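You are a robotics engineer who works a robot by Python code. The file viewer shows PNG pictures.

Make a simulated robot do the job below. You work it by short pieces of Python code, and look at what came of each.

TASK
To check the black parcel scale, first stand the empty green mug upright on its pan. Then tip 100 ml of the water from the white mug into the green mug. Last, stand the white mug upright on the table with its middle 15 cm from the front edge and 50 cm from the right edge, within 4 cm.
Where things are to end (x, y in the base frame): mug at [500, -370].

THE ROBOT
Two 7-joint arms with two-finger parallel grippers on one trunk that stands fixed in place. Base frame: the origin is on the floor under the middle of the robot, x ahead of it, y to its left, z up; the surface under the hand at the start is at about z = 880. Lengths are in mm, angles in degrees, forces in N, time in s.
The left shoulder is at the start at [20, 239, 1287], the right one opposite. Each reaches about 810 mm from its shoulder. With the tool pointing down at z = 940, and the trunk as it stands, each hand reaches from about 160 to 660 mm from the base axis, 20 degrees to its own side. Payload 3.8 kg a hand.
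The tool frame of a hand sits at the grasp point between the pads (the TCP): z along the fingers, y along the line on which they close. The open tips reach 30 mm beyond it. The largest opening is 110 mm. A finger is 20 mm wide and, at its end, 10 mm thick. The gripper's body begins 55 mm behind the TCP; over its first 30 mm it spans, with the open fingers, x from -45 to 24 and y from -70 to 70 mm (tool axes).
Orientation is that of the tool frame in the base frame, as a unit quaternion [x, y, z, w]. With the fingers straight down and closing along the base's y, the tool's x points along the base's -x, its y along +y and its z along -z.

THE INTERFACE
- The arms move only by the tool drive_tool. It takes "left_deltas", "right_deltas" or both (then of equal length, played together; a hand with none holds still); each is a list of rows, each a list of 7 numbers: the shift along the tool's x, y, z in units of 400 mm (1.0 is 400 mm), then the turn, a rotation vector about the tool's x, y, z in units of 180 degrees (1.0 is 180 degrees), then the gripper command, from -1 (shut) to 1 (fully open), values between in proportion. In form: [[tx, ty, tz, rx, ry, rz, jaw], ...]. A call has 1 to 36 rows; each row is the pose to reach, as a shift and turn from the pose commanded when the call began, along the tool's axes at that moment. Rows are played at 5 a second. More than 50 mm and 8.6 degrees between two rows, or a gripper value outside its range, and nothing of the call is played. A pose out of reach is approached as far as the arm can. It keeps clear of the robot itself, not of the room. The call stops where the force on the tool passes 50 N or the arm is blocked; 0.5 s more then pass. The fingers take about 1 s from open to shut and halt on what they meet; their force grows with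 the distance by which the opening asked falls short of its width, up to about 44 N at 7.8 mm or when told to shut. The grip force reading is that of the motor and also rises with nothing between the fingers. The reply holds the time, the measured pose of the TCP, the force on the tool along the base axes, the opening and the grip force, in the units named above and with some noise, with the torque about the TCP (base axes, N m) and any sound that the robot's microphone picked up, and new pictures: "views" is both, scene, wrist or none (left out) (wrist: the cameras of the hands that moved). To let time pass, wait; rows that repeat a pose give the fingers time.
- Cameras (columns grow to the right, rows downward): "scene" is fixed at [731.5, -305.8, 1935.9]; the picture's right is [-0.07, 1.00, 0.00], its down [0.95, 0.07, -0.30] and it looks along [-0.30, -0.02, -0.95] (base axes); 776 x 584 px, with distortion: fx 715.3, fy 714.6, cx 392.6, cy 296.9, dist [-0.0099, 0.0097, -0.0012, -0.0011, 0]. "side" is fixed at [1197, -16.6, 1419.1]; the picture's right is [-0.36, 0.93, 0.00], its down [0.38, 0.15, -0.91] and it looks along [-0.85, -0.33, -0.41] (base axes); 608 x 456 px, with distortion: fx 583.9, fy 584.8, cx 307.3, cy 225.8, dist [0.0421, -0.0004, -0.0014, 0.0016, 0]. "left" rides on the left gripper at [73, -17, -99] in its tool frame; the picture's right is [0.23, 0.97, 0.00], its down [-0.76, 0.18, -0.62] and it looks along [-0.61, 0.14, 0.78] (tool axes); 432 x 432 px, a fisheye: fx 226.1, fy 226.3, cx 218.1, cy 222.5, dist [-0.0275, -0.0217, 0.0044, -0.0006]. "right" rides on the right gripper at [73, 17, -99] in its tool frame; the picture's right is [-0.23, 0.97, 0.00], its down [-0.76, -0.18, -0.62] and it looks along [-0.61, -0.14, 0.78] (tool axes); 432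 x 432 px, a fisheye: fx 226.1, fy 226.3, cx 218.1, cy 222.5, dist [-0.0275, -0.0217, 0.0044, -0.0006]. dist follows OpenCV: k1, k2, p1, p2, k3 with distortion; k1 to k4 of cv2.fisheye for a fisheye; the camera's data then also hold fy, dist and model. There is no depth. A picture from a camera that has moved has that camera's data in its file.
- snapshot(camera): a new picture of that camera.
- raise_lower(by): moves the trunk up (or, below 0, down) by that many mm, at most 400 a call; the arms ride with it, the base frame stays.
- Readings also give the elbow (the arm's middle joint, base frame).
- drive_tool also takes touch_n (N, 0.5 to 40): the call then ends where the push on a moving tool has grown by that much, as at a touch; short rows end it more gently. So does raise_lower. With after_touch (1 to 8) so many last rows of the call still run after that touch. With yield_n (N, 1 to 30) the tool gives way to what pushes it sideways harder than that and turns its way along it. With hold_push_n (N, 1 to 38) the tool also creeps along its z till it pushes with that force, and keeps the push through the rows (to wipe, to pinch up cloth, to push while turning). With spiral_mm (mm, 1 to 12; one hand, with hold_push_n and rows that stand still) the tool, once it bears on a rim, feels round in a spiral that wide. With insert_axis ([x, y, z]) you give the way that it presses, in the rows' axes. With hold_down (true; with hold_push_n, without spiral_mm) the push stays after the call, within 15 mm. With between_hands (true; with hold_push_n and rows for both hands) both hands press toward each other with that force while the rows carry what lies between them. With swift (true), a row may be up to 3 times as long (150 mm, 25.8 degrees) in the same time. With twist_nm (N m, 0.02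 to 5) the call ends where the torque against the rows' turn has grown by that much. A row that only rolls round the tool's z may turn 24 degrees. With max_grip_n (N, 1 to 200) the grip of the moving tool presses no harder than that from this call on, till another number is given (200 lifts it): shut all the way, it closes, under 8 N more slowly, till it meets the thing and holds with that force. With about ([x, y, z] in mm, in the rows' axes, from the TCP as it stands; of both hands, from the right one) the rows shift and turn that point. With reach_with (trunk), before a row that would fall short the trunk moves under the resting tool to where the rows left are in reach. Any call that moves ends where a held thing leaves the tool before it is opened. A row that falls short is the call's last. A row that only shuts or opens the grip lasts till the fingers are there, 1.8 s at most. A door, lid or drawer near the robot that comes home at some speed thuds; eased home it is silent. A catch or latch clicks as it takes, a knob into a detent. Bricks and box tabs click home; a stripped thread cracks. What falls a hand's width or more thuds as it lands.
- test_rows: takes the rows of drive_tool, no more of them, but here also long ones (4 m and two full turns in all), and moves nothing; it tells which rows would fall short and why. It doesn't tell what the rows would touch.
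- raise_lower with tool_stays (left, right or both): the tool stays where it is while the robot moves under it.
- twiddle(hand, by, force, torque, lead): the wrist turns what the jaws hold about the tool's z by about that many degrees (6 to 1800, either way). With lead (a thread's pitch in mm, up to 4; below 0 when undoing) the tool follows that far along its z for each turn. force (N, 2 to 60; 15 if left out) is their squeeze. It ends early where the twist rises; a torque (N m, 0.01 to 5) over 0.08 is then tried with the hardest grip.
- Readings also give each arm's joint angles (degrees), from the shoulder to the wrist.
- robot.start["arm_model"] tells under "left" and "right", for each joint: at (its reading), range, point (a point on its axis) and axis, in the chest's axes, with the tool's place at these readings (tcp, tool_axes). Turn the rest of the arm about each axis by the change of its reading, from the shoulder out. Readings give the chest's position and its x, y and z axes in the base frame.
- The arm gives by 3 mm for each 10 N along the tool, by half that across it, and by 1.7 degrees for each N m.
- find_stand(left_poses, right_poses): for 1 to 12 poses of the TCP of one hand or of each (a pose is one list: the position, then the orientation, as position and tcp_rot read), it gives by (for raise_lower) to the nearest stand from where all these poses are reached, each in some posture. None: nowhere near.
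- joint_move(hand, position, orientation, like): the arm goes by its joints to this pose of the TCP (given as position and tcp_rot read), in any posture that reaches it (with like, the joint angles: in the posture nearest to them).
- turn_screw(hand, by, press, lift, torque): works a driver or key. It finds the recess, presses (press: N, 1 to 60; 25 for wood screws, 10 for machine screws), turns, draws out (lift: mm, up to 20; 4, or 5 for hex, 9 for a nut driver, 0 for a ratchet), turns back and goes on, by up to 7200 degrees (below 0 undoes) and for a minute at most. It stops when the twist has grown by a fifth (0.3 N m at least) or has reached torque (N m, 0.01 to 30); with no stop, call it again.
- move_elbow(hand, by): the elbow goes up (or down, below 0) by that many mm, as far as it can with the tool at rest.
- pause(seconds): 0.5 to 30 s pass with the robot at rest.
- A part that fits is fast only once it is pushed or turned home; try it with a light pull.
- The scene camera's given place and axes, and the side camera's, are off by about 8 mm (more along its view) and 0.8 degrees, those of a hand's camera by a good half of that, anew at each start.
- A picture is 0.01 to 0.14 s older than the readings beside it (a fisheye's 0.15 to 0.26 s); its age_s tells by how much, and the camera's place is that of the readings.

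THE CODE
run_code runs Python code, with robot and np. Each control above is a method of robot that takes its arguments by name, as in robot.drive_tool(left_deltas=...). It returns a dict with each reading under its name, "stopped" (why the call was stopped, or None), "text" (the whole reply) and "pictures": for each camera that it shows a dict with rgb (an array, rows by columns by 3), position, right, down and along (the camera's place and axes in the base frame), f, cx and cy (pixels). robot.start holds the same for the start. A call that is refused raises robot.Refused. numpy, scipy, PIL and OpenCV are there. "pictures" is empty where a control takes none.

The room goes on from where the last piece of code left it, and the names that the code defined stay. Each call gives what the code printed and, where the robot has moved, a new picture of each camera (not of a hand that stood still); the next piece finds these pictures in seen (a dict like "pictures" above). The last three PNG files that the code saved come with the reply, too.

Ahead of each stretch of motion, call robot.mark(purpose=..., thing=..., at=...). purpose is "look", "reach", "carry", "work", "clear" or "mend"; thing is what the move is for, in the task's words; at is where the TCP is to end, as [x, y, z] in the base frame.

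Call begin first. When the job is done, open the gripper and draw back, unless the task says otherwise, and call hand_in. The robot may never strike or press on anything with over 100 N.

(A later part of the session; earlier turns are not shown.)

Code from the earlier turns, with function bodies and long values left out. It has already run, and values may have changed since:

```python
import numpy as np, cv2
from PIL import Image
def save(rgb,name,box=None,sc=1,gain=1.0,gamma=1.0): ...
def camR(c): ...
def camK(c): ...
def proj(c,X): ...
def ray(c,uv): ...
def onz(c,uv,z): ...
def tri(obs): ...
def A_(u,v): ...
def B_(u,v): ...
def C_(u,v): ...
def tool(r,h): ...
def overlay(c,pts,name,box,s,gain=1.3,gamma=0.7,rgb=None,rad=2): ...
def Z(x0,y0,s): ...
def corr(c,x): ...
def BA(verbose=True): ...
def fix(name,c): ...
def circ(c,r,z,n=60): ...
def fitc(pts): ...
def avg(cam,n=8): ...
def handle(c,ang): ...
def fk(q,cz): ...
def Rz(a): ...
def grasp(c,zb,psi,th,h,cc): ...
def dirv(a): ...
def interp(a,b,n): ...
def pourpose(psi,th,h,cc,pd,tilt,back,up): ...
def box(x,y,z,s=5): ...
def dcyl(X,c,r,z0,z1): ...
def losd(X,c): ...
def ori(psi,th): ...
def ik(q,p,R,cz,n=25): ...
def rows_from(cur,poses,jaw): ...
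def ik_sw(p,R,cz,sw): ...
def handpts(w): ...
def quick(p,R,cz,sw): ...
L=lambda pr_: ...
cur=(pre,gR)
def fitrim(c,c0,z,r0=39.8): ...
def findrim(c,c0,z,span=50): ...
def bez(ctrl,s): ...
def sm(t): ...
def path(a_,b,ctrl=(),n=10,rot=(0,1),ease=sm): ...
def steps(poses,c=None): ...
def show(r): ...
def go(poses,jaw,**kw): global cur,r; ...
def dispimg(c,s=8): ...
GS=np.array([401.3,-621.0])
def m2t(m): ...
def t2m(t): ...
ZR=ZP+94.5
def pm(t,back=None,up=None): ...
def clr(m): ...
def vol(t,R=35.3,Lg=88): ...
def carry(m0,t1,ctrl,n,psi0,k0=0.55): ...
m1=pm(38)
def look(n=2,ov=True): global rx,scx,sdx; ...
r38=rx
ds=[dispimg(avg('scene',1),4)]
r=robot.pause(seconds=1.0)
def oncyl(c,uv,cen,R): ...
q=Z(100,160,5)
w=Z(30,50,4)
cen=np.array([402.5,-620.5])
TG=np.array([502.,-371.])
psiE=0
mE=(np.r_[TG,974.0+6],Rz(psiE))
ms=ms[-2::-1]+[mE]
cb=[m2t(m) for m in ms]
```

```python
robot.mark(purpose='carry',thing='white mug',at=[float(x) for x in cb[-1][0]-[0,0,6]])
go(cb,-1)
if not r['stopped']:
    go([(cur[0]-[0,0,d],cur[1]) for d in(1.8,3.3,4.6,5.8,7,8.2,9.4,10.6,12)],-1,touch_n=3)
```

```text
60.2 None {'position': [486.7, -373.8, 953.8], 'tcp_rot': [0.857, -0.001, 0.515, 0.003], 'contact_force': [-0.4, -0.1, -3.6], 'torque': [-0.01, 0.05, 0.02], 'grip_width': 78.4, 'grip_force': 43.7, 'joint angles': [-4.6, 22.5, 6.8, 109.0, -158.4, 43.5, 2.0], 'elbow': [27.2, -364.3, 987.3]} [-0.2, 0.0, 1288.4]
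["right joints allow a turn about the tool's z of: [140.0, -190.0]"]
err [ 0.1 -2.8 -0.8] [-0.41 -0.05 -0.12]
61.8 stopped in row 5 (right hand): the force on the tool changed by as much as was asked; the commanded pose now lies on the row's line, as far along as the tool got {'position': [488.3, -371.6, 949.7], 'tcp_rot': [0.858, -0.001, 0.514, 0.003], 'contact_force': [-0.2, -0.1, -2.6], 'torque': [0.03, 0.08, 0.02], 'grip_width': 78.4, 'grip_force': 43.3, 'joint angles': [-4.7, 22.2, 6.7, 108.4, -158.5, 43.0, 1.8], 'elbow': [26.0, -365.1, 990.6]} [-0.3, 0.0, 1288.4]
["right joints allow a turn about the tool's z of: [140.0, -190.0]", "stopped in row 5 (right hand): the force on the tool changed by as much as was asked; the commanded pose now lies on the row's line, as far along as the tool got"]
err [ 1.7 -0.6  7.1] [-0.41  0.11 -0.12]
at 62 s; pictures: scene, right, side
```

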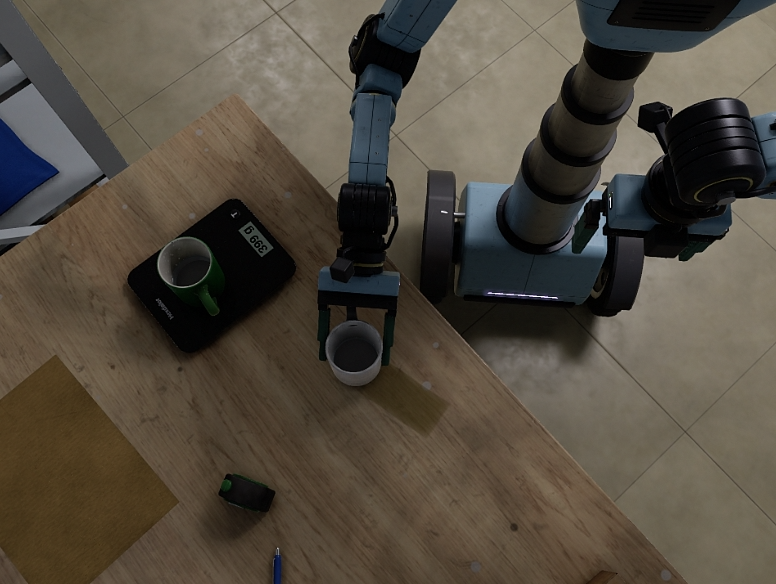

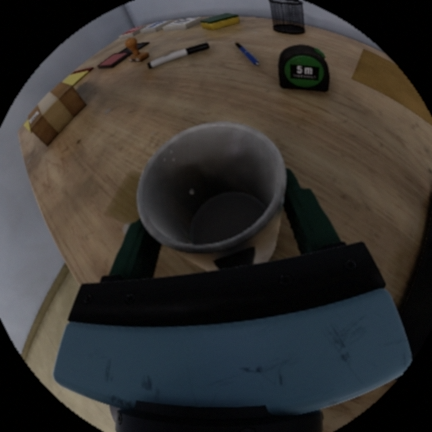

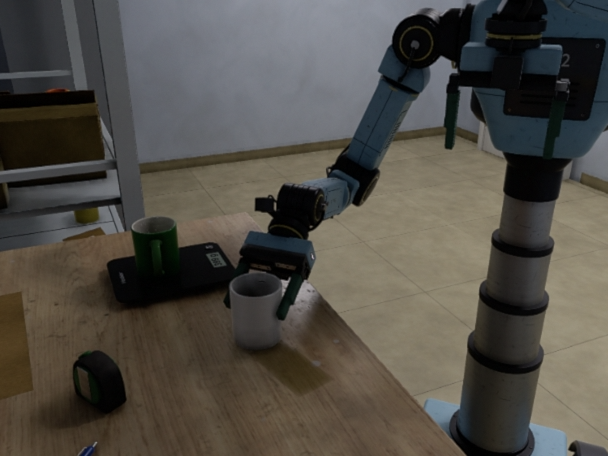

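```python
z=cur[1][:,2];end=(cur[0]-110*z+[0,0,90],cur[1]);rt=path(cur,end,[cur[0]-70*z],9)
t=robot.test_rows(right_deltas=rows_from(cur,rt,1))['text'];print(t,steps(rt))
if 'every row' in t:
    robot.mark(purpose='clear',thing='white mug',at=[float(x) for x in end[0]])
    go([cur],1);go(rt,1)
    scx,sdx=avg('scene',3),avg('side',3)
    w1=findrim(scx,TG,974.5,10);print(w1,findrim(sdx,TG,974.5,10),findrim(scx,GS,ZR,6))
    c0=np.array([49.7,-625.2]);print('from right edge',(w1-c0)@[.702,.712],'from front edge',(w1-c0)@[.712,-.702])
    Image.fromarray(dispimg(scx,5)).save('d.png');overlay(scx,None,'a.png',(90,150,420,410),3,1.5);overlay(sdx,None,'b.png',(70,190,330,380),4,1.5)
```

```text
every row is in reach (np.float64(29.199053760203164), np.float64(0.0))
62.4 None {'position': [488.5, -371.7, 950.2], 'tcp_rot': [0.858, -0.002, 0.514, 0.004], 'contact_force': [-0.3, 0.1, 0.2], 'mean force': [0.37, 0.01, -0.73], 'torque': [-0.04, -0.02, 0.01], 'grip_width': 109.8, 'grip_force': 0.0, 'joint angles': [-4.6, 22.3, 6.7, 108.4, -158.5, 42.9, 1.8], 'elbow': [26.0, -365.1, 990.6]} [-0.4, 0.1, 1288.4]
["right joints allow a turn about the tool's z of: [140.0, -190.0]"]
err [ 0.2 -0.1  0.5] [-0.04 -0.   -0.16]
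64.6 None {'position': [390.9, -372.7, 1092.4], 'tcp_rot': [0.857, -0.002, 0.514, 0.003], 'contact_force': [0.5, -0.3, 0.5], 'torque': [0.0, 0.01, 0.0], 'grip_width': 109.8, 'grip_force': 0.0, 'joint angles': [-14.2, 29.7, 21.7, 140.8, -149.9, 67.7, 11.4], 'elbow': [-24.1, -407.7, 1014.7]} [-0.4, 0.0, 1288.6]
["right joints allow a turn about the tool's z of: [150.0, -230.0]"]
err [-0.41 -1.78  0.8 ] [ 0.06 -0.06 -0.1 ]
[ 499.  -372.5] [ 500.5 -374.5] [ 402.8 -620.5]
from right edge 495.331 from front edge 142.50619999999995
at 65 s; pictures: scene, right, side, d.png, a.png, b.png
```

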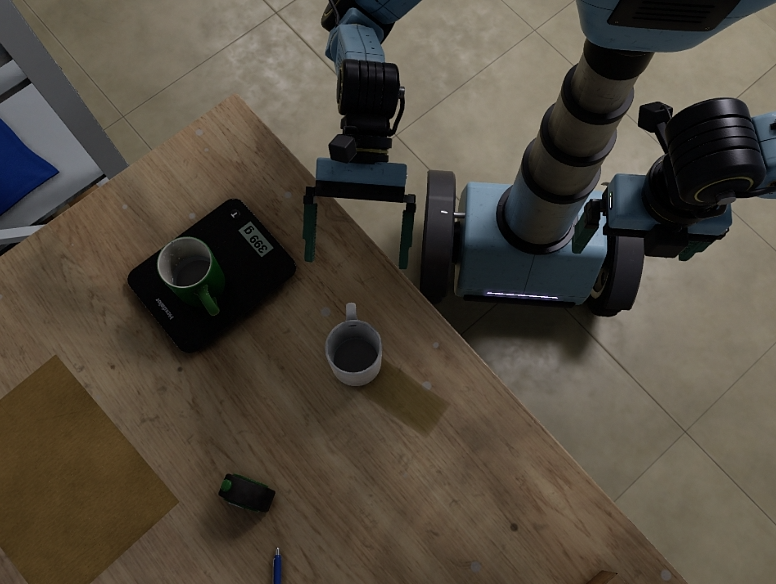

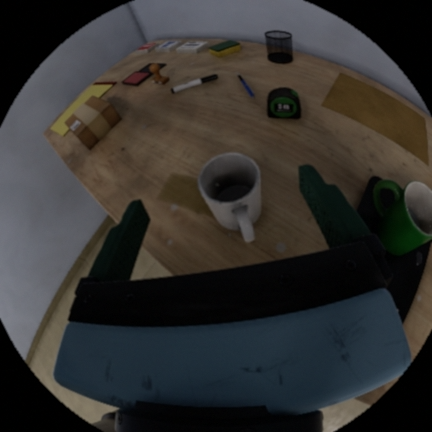

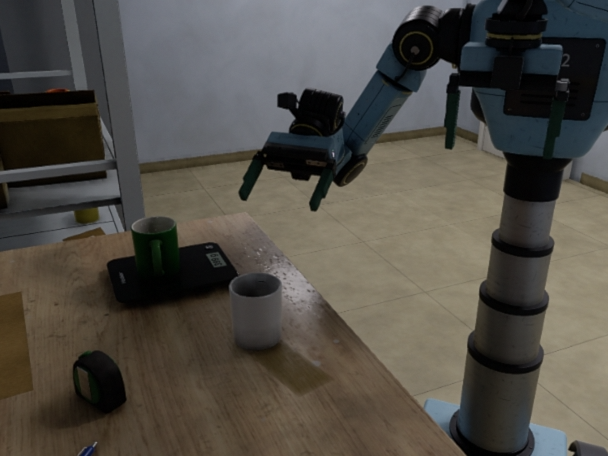

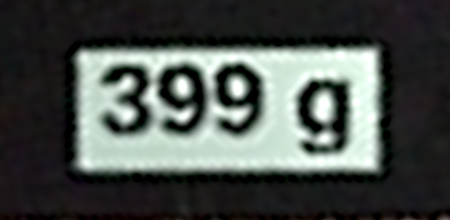

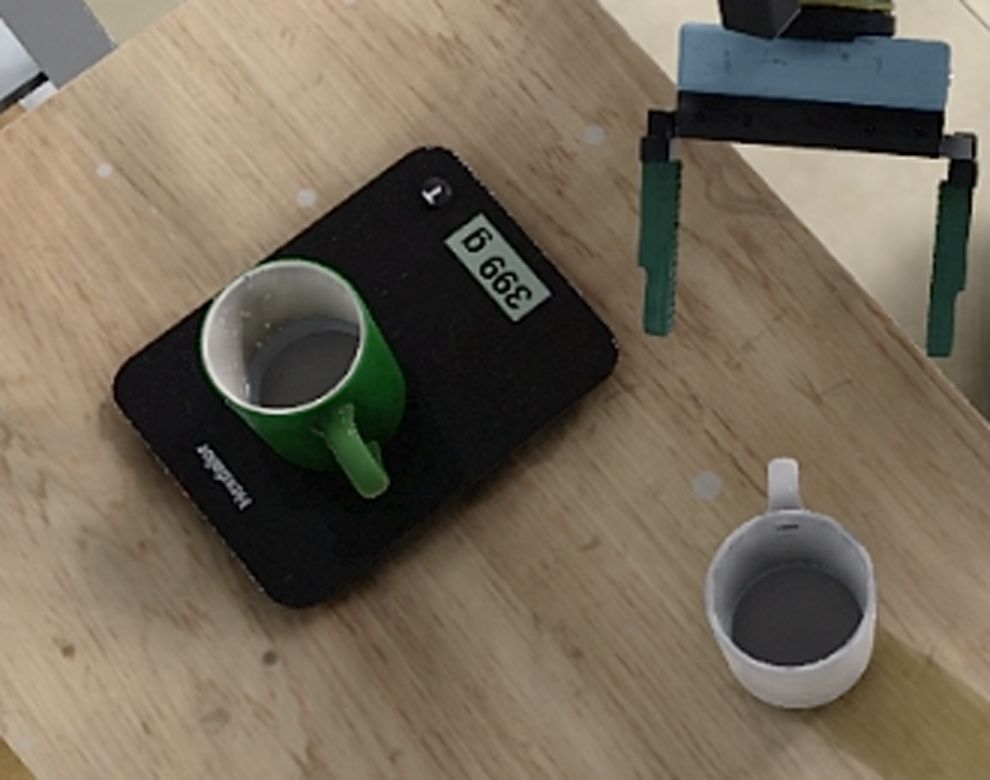

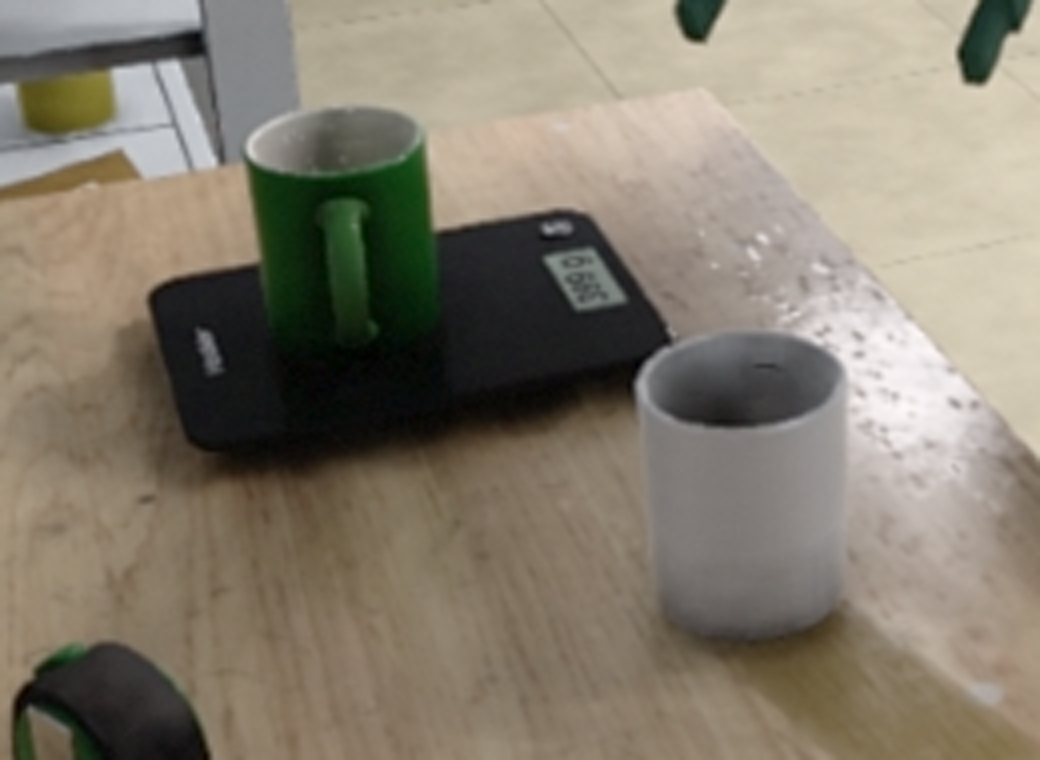

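Request:
hand_in()

```text
Handed in.
```

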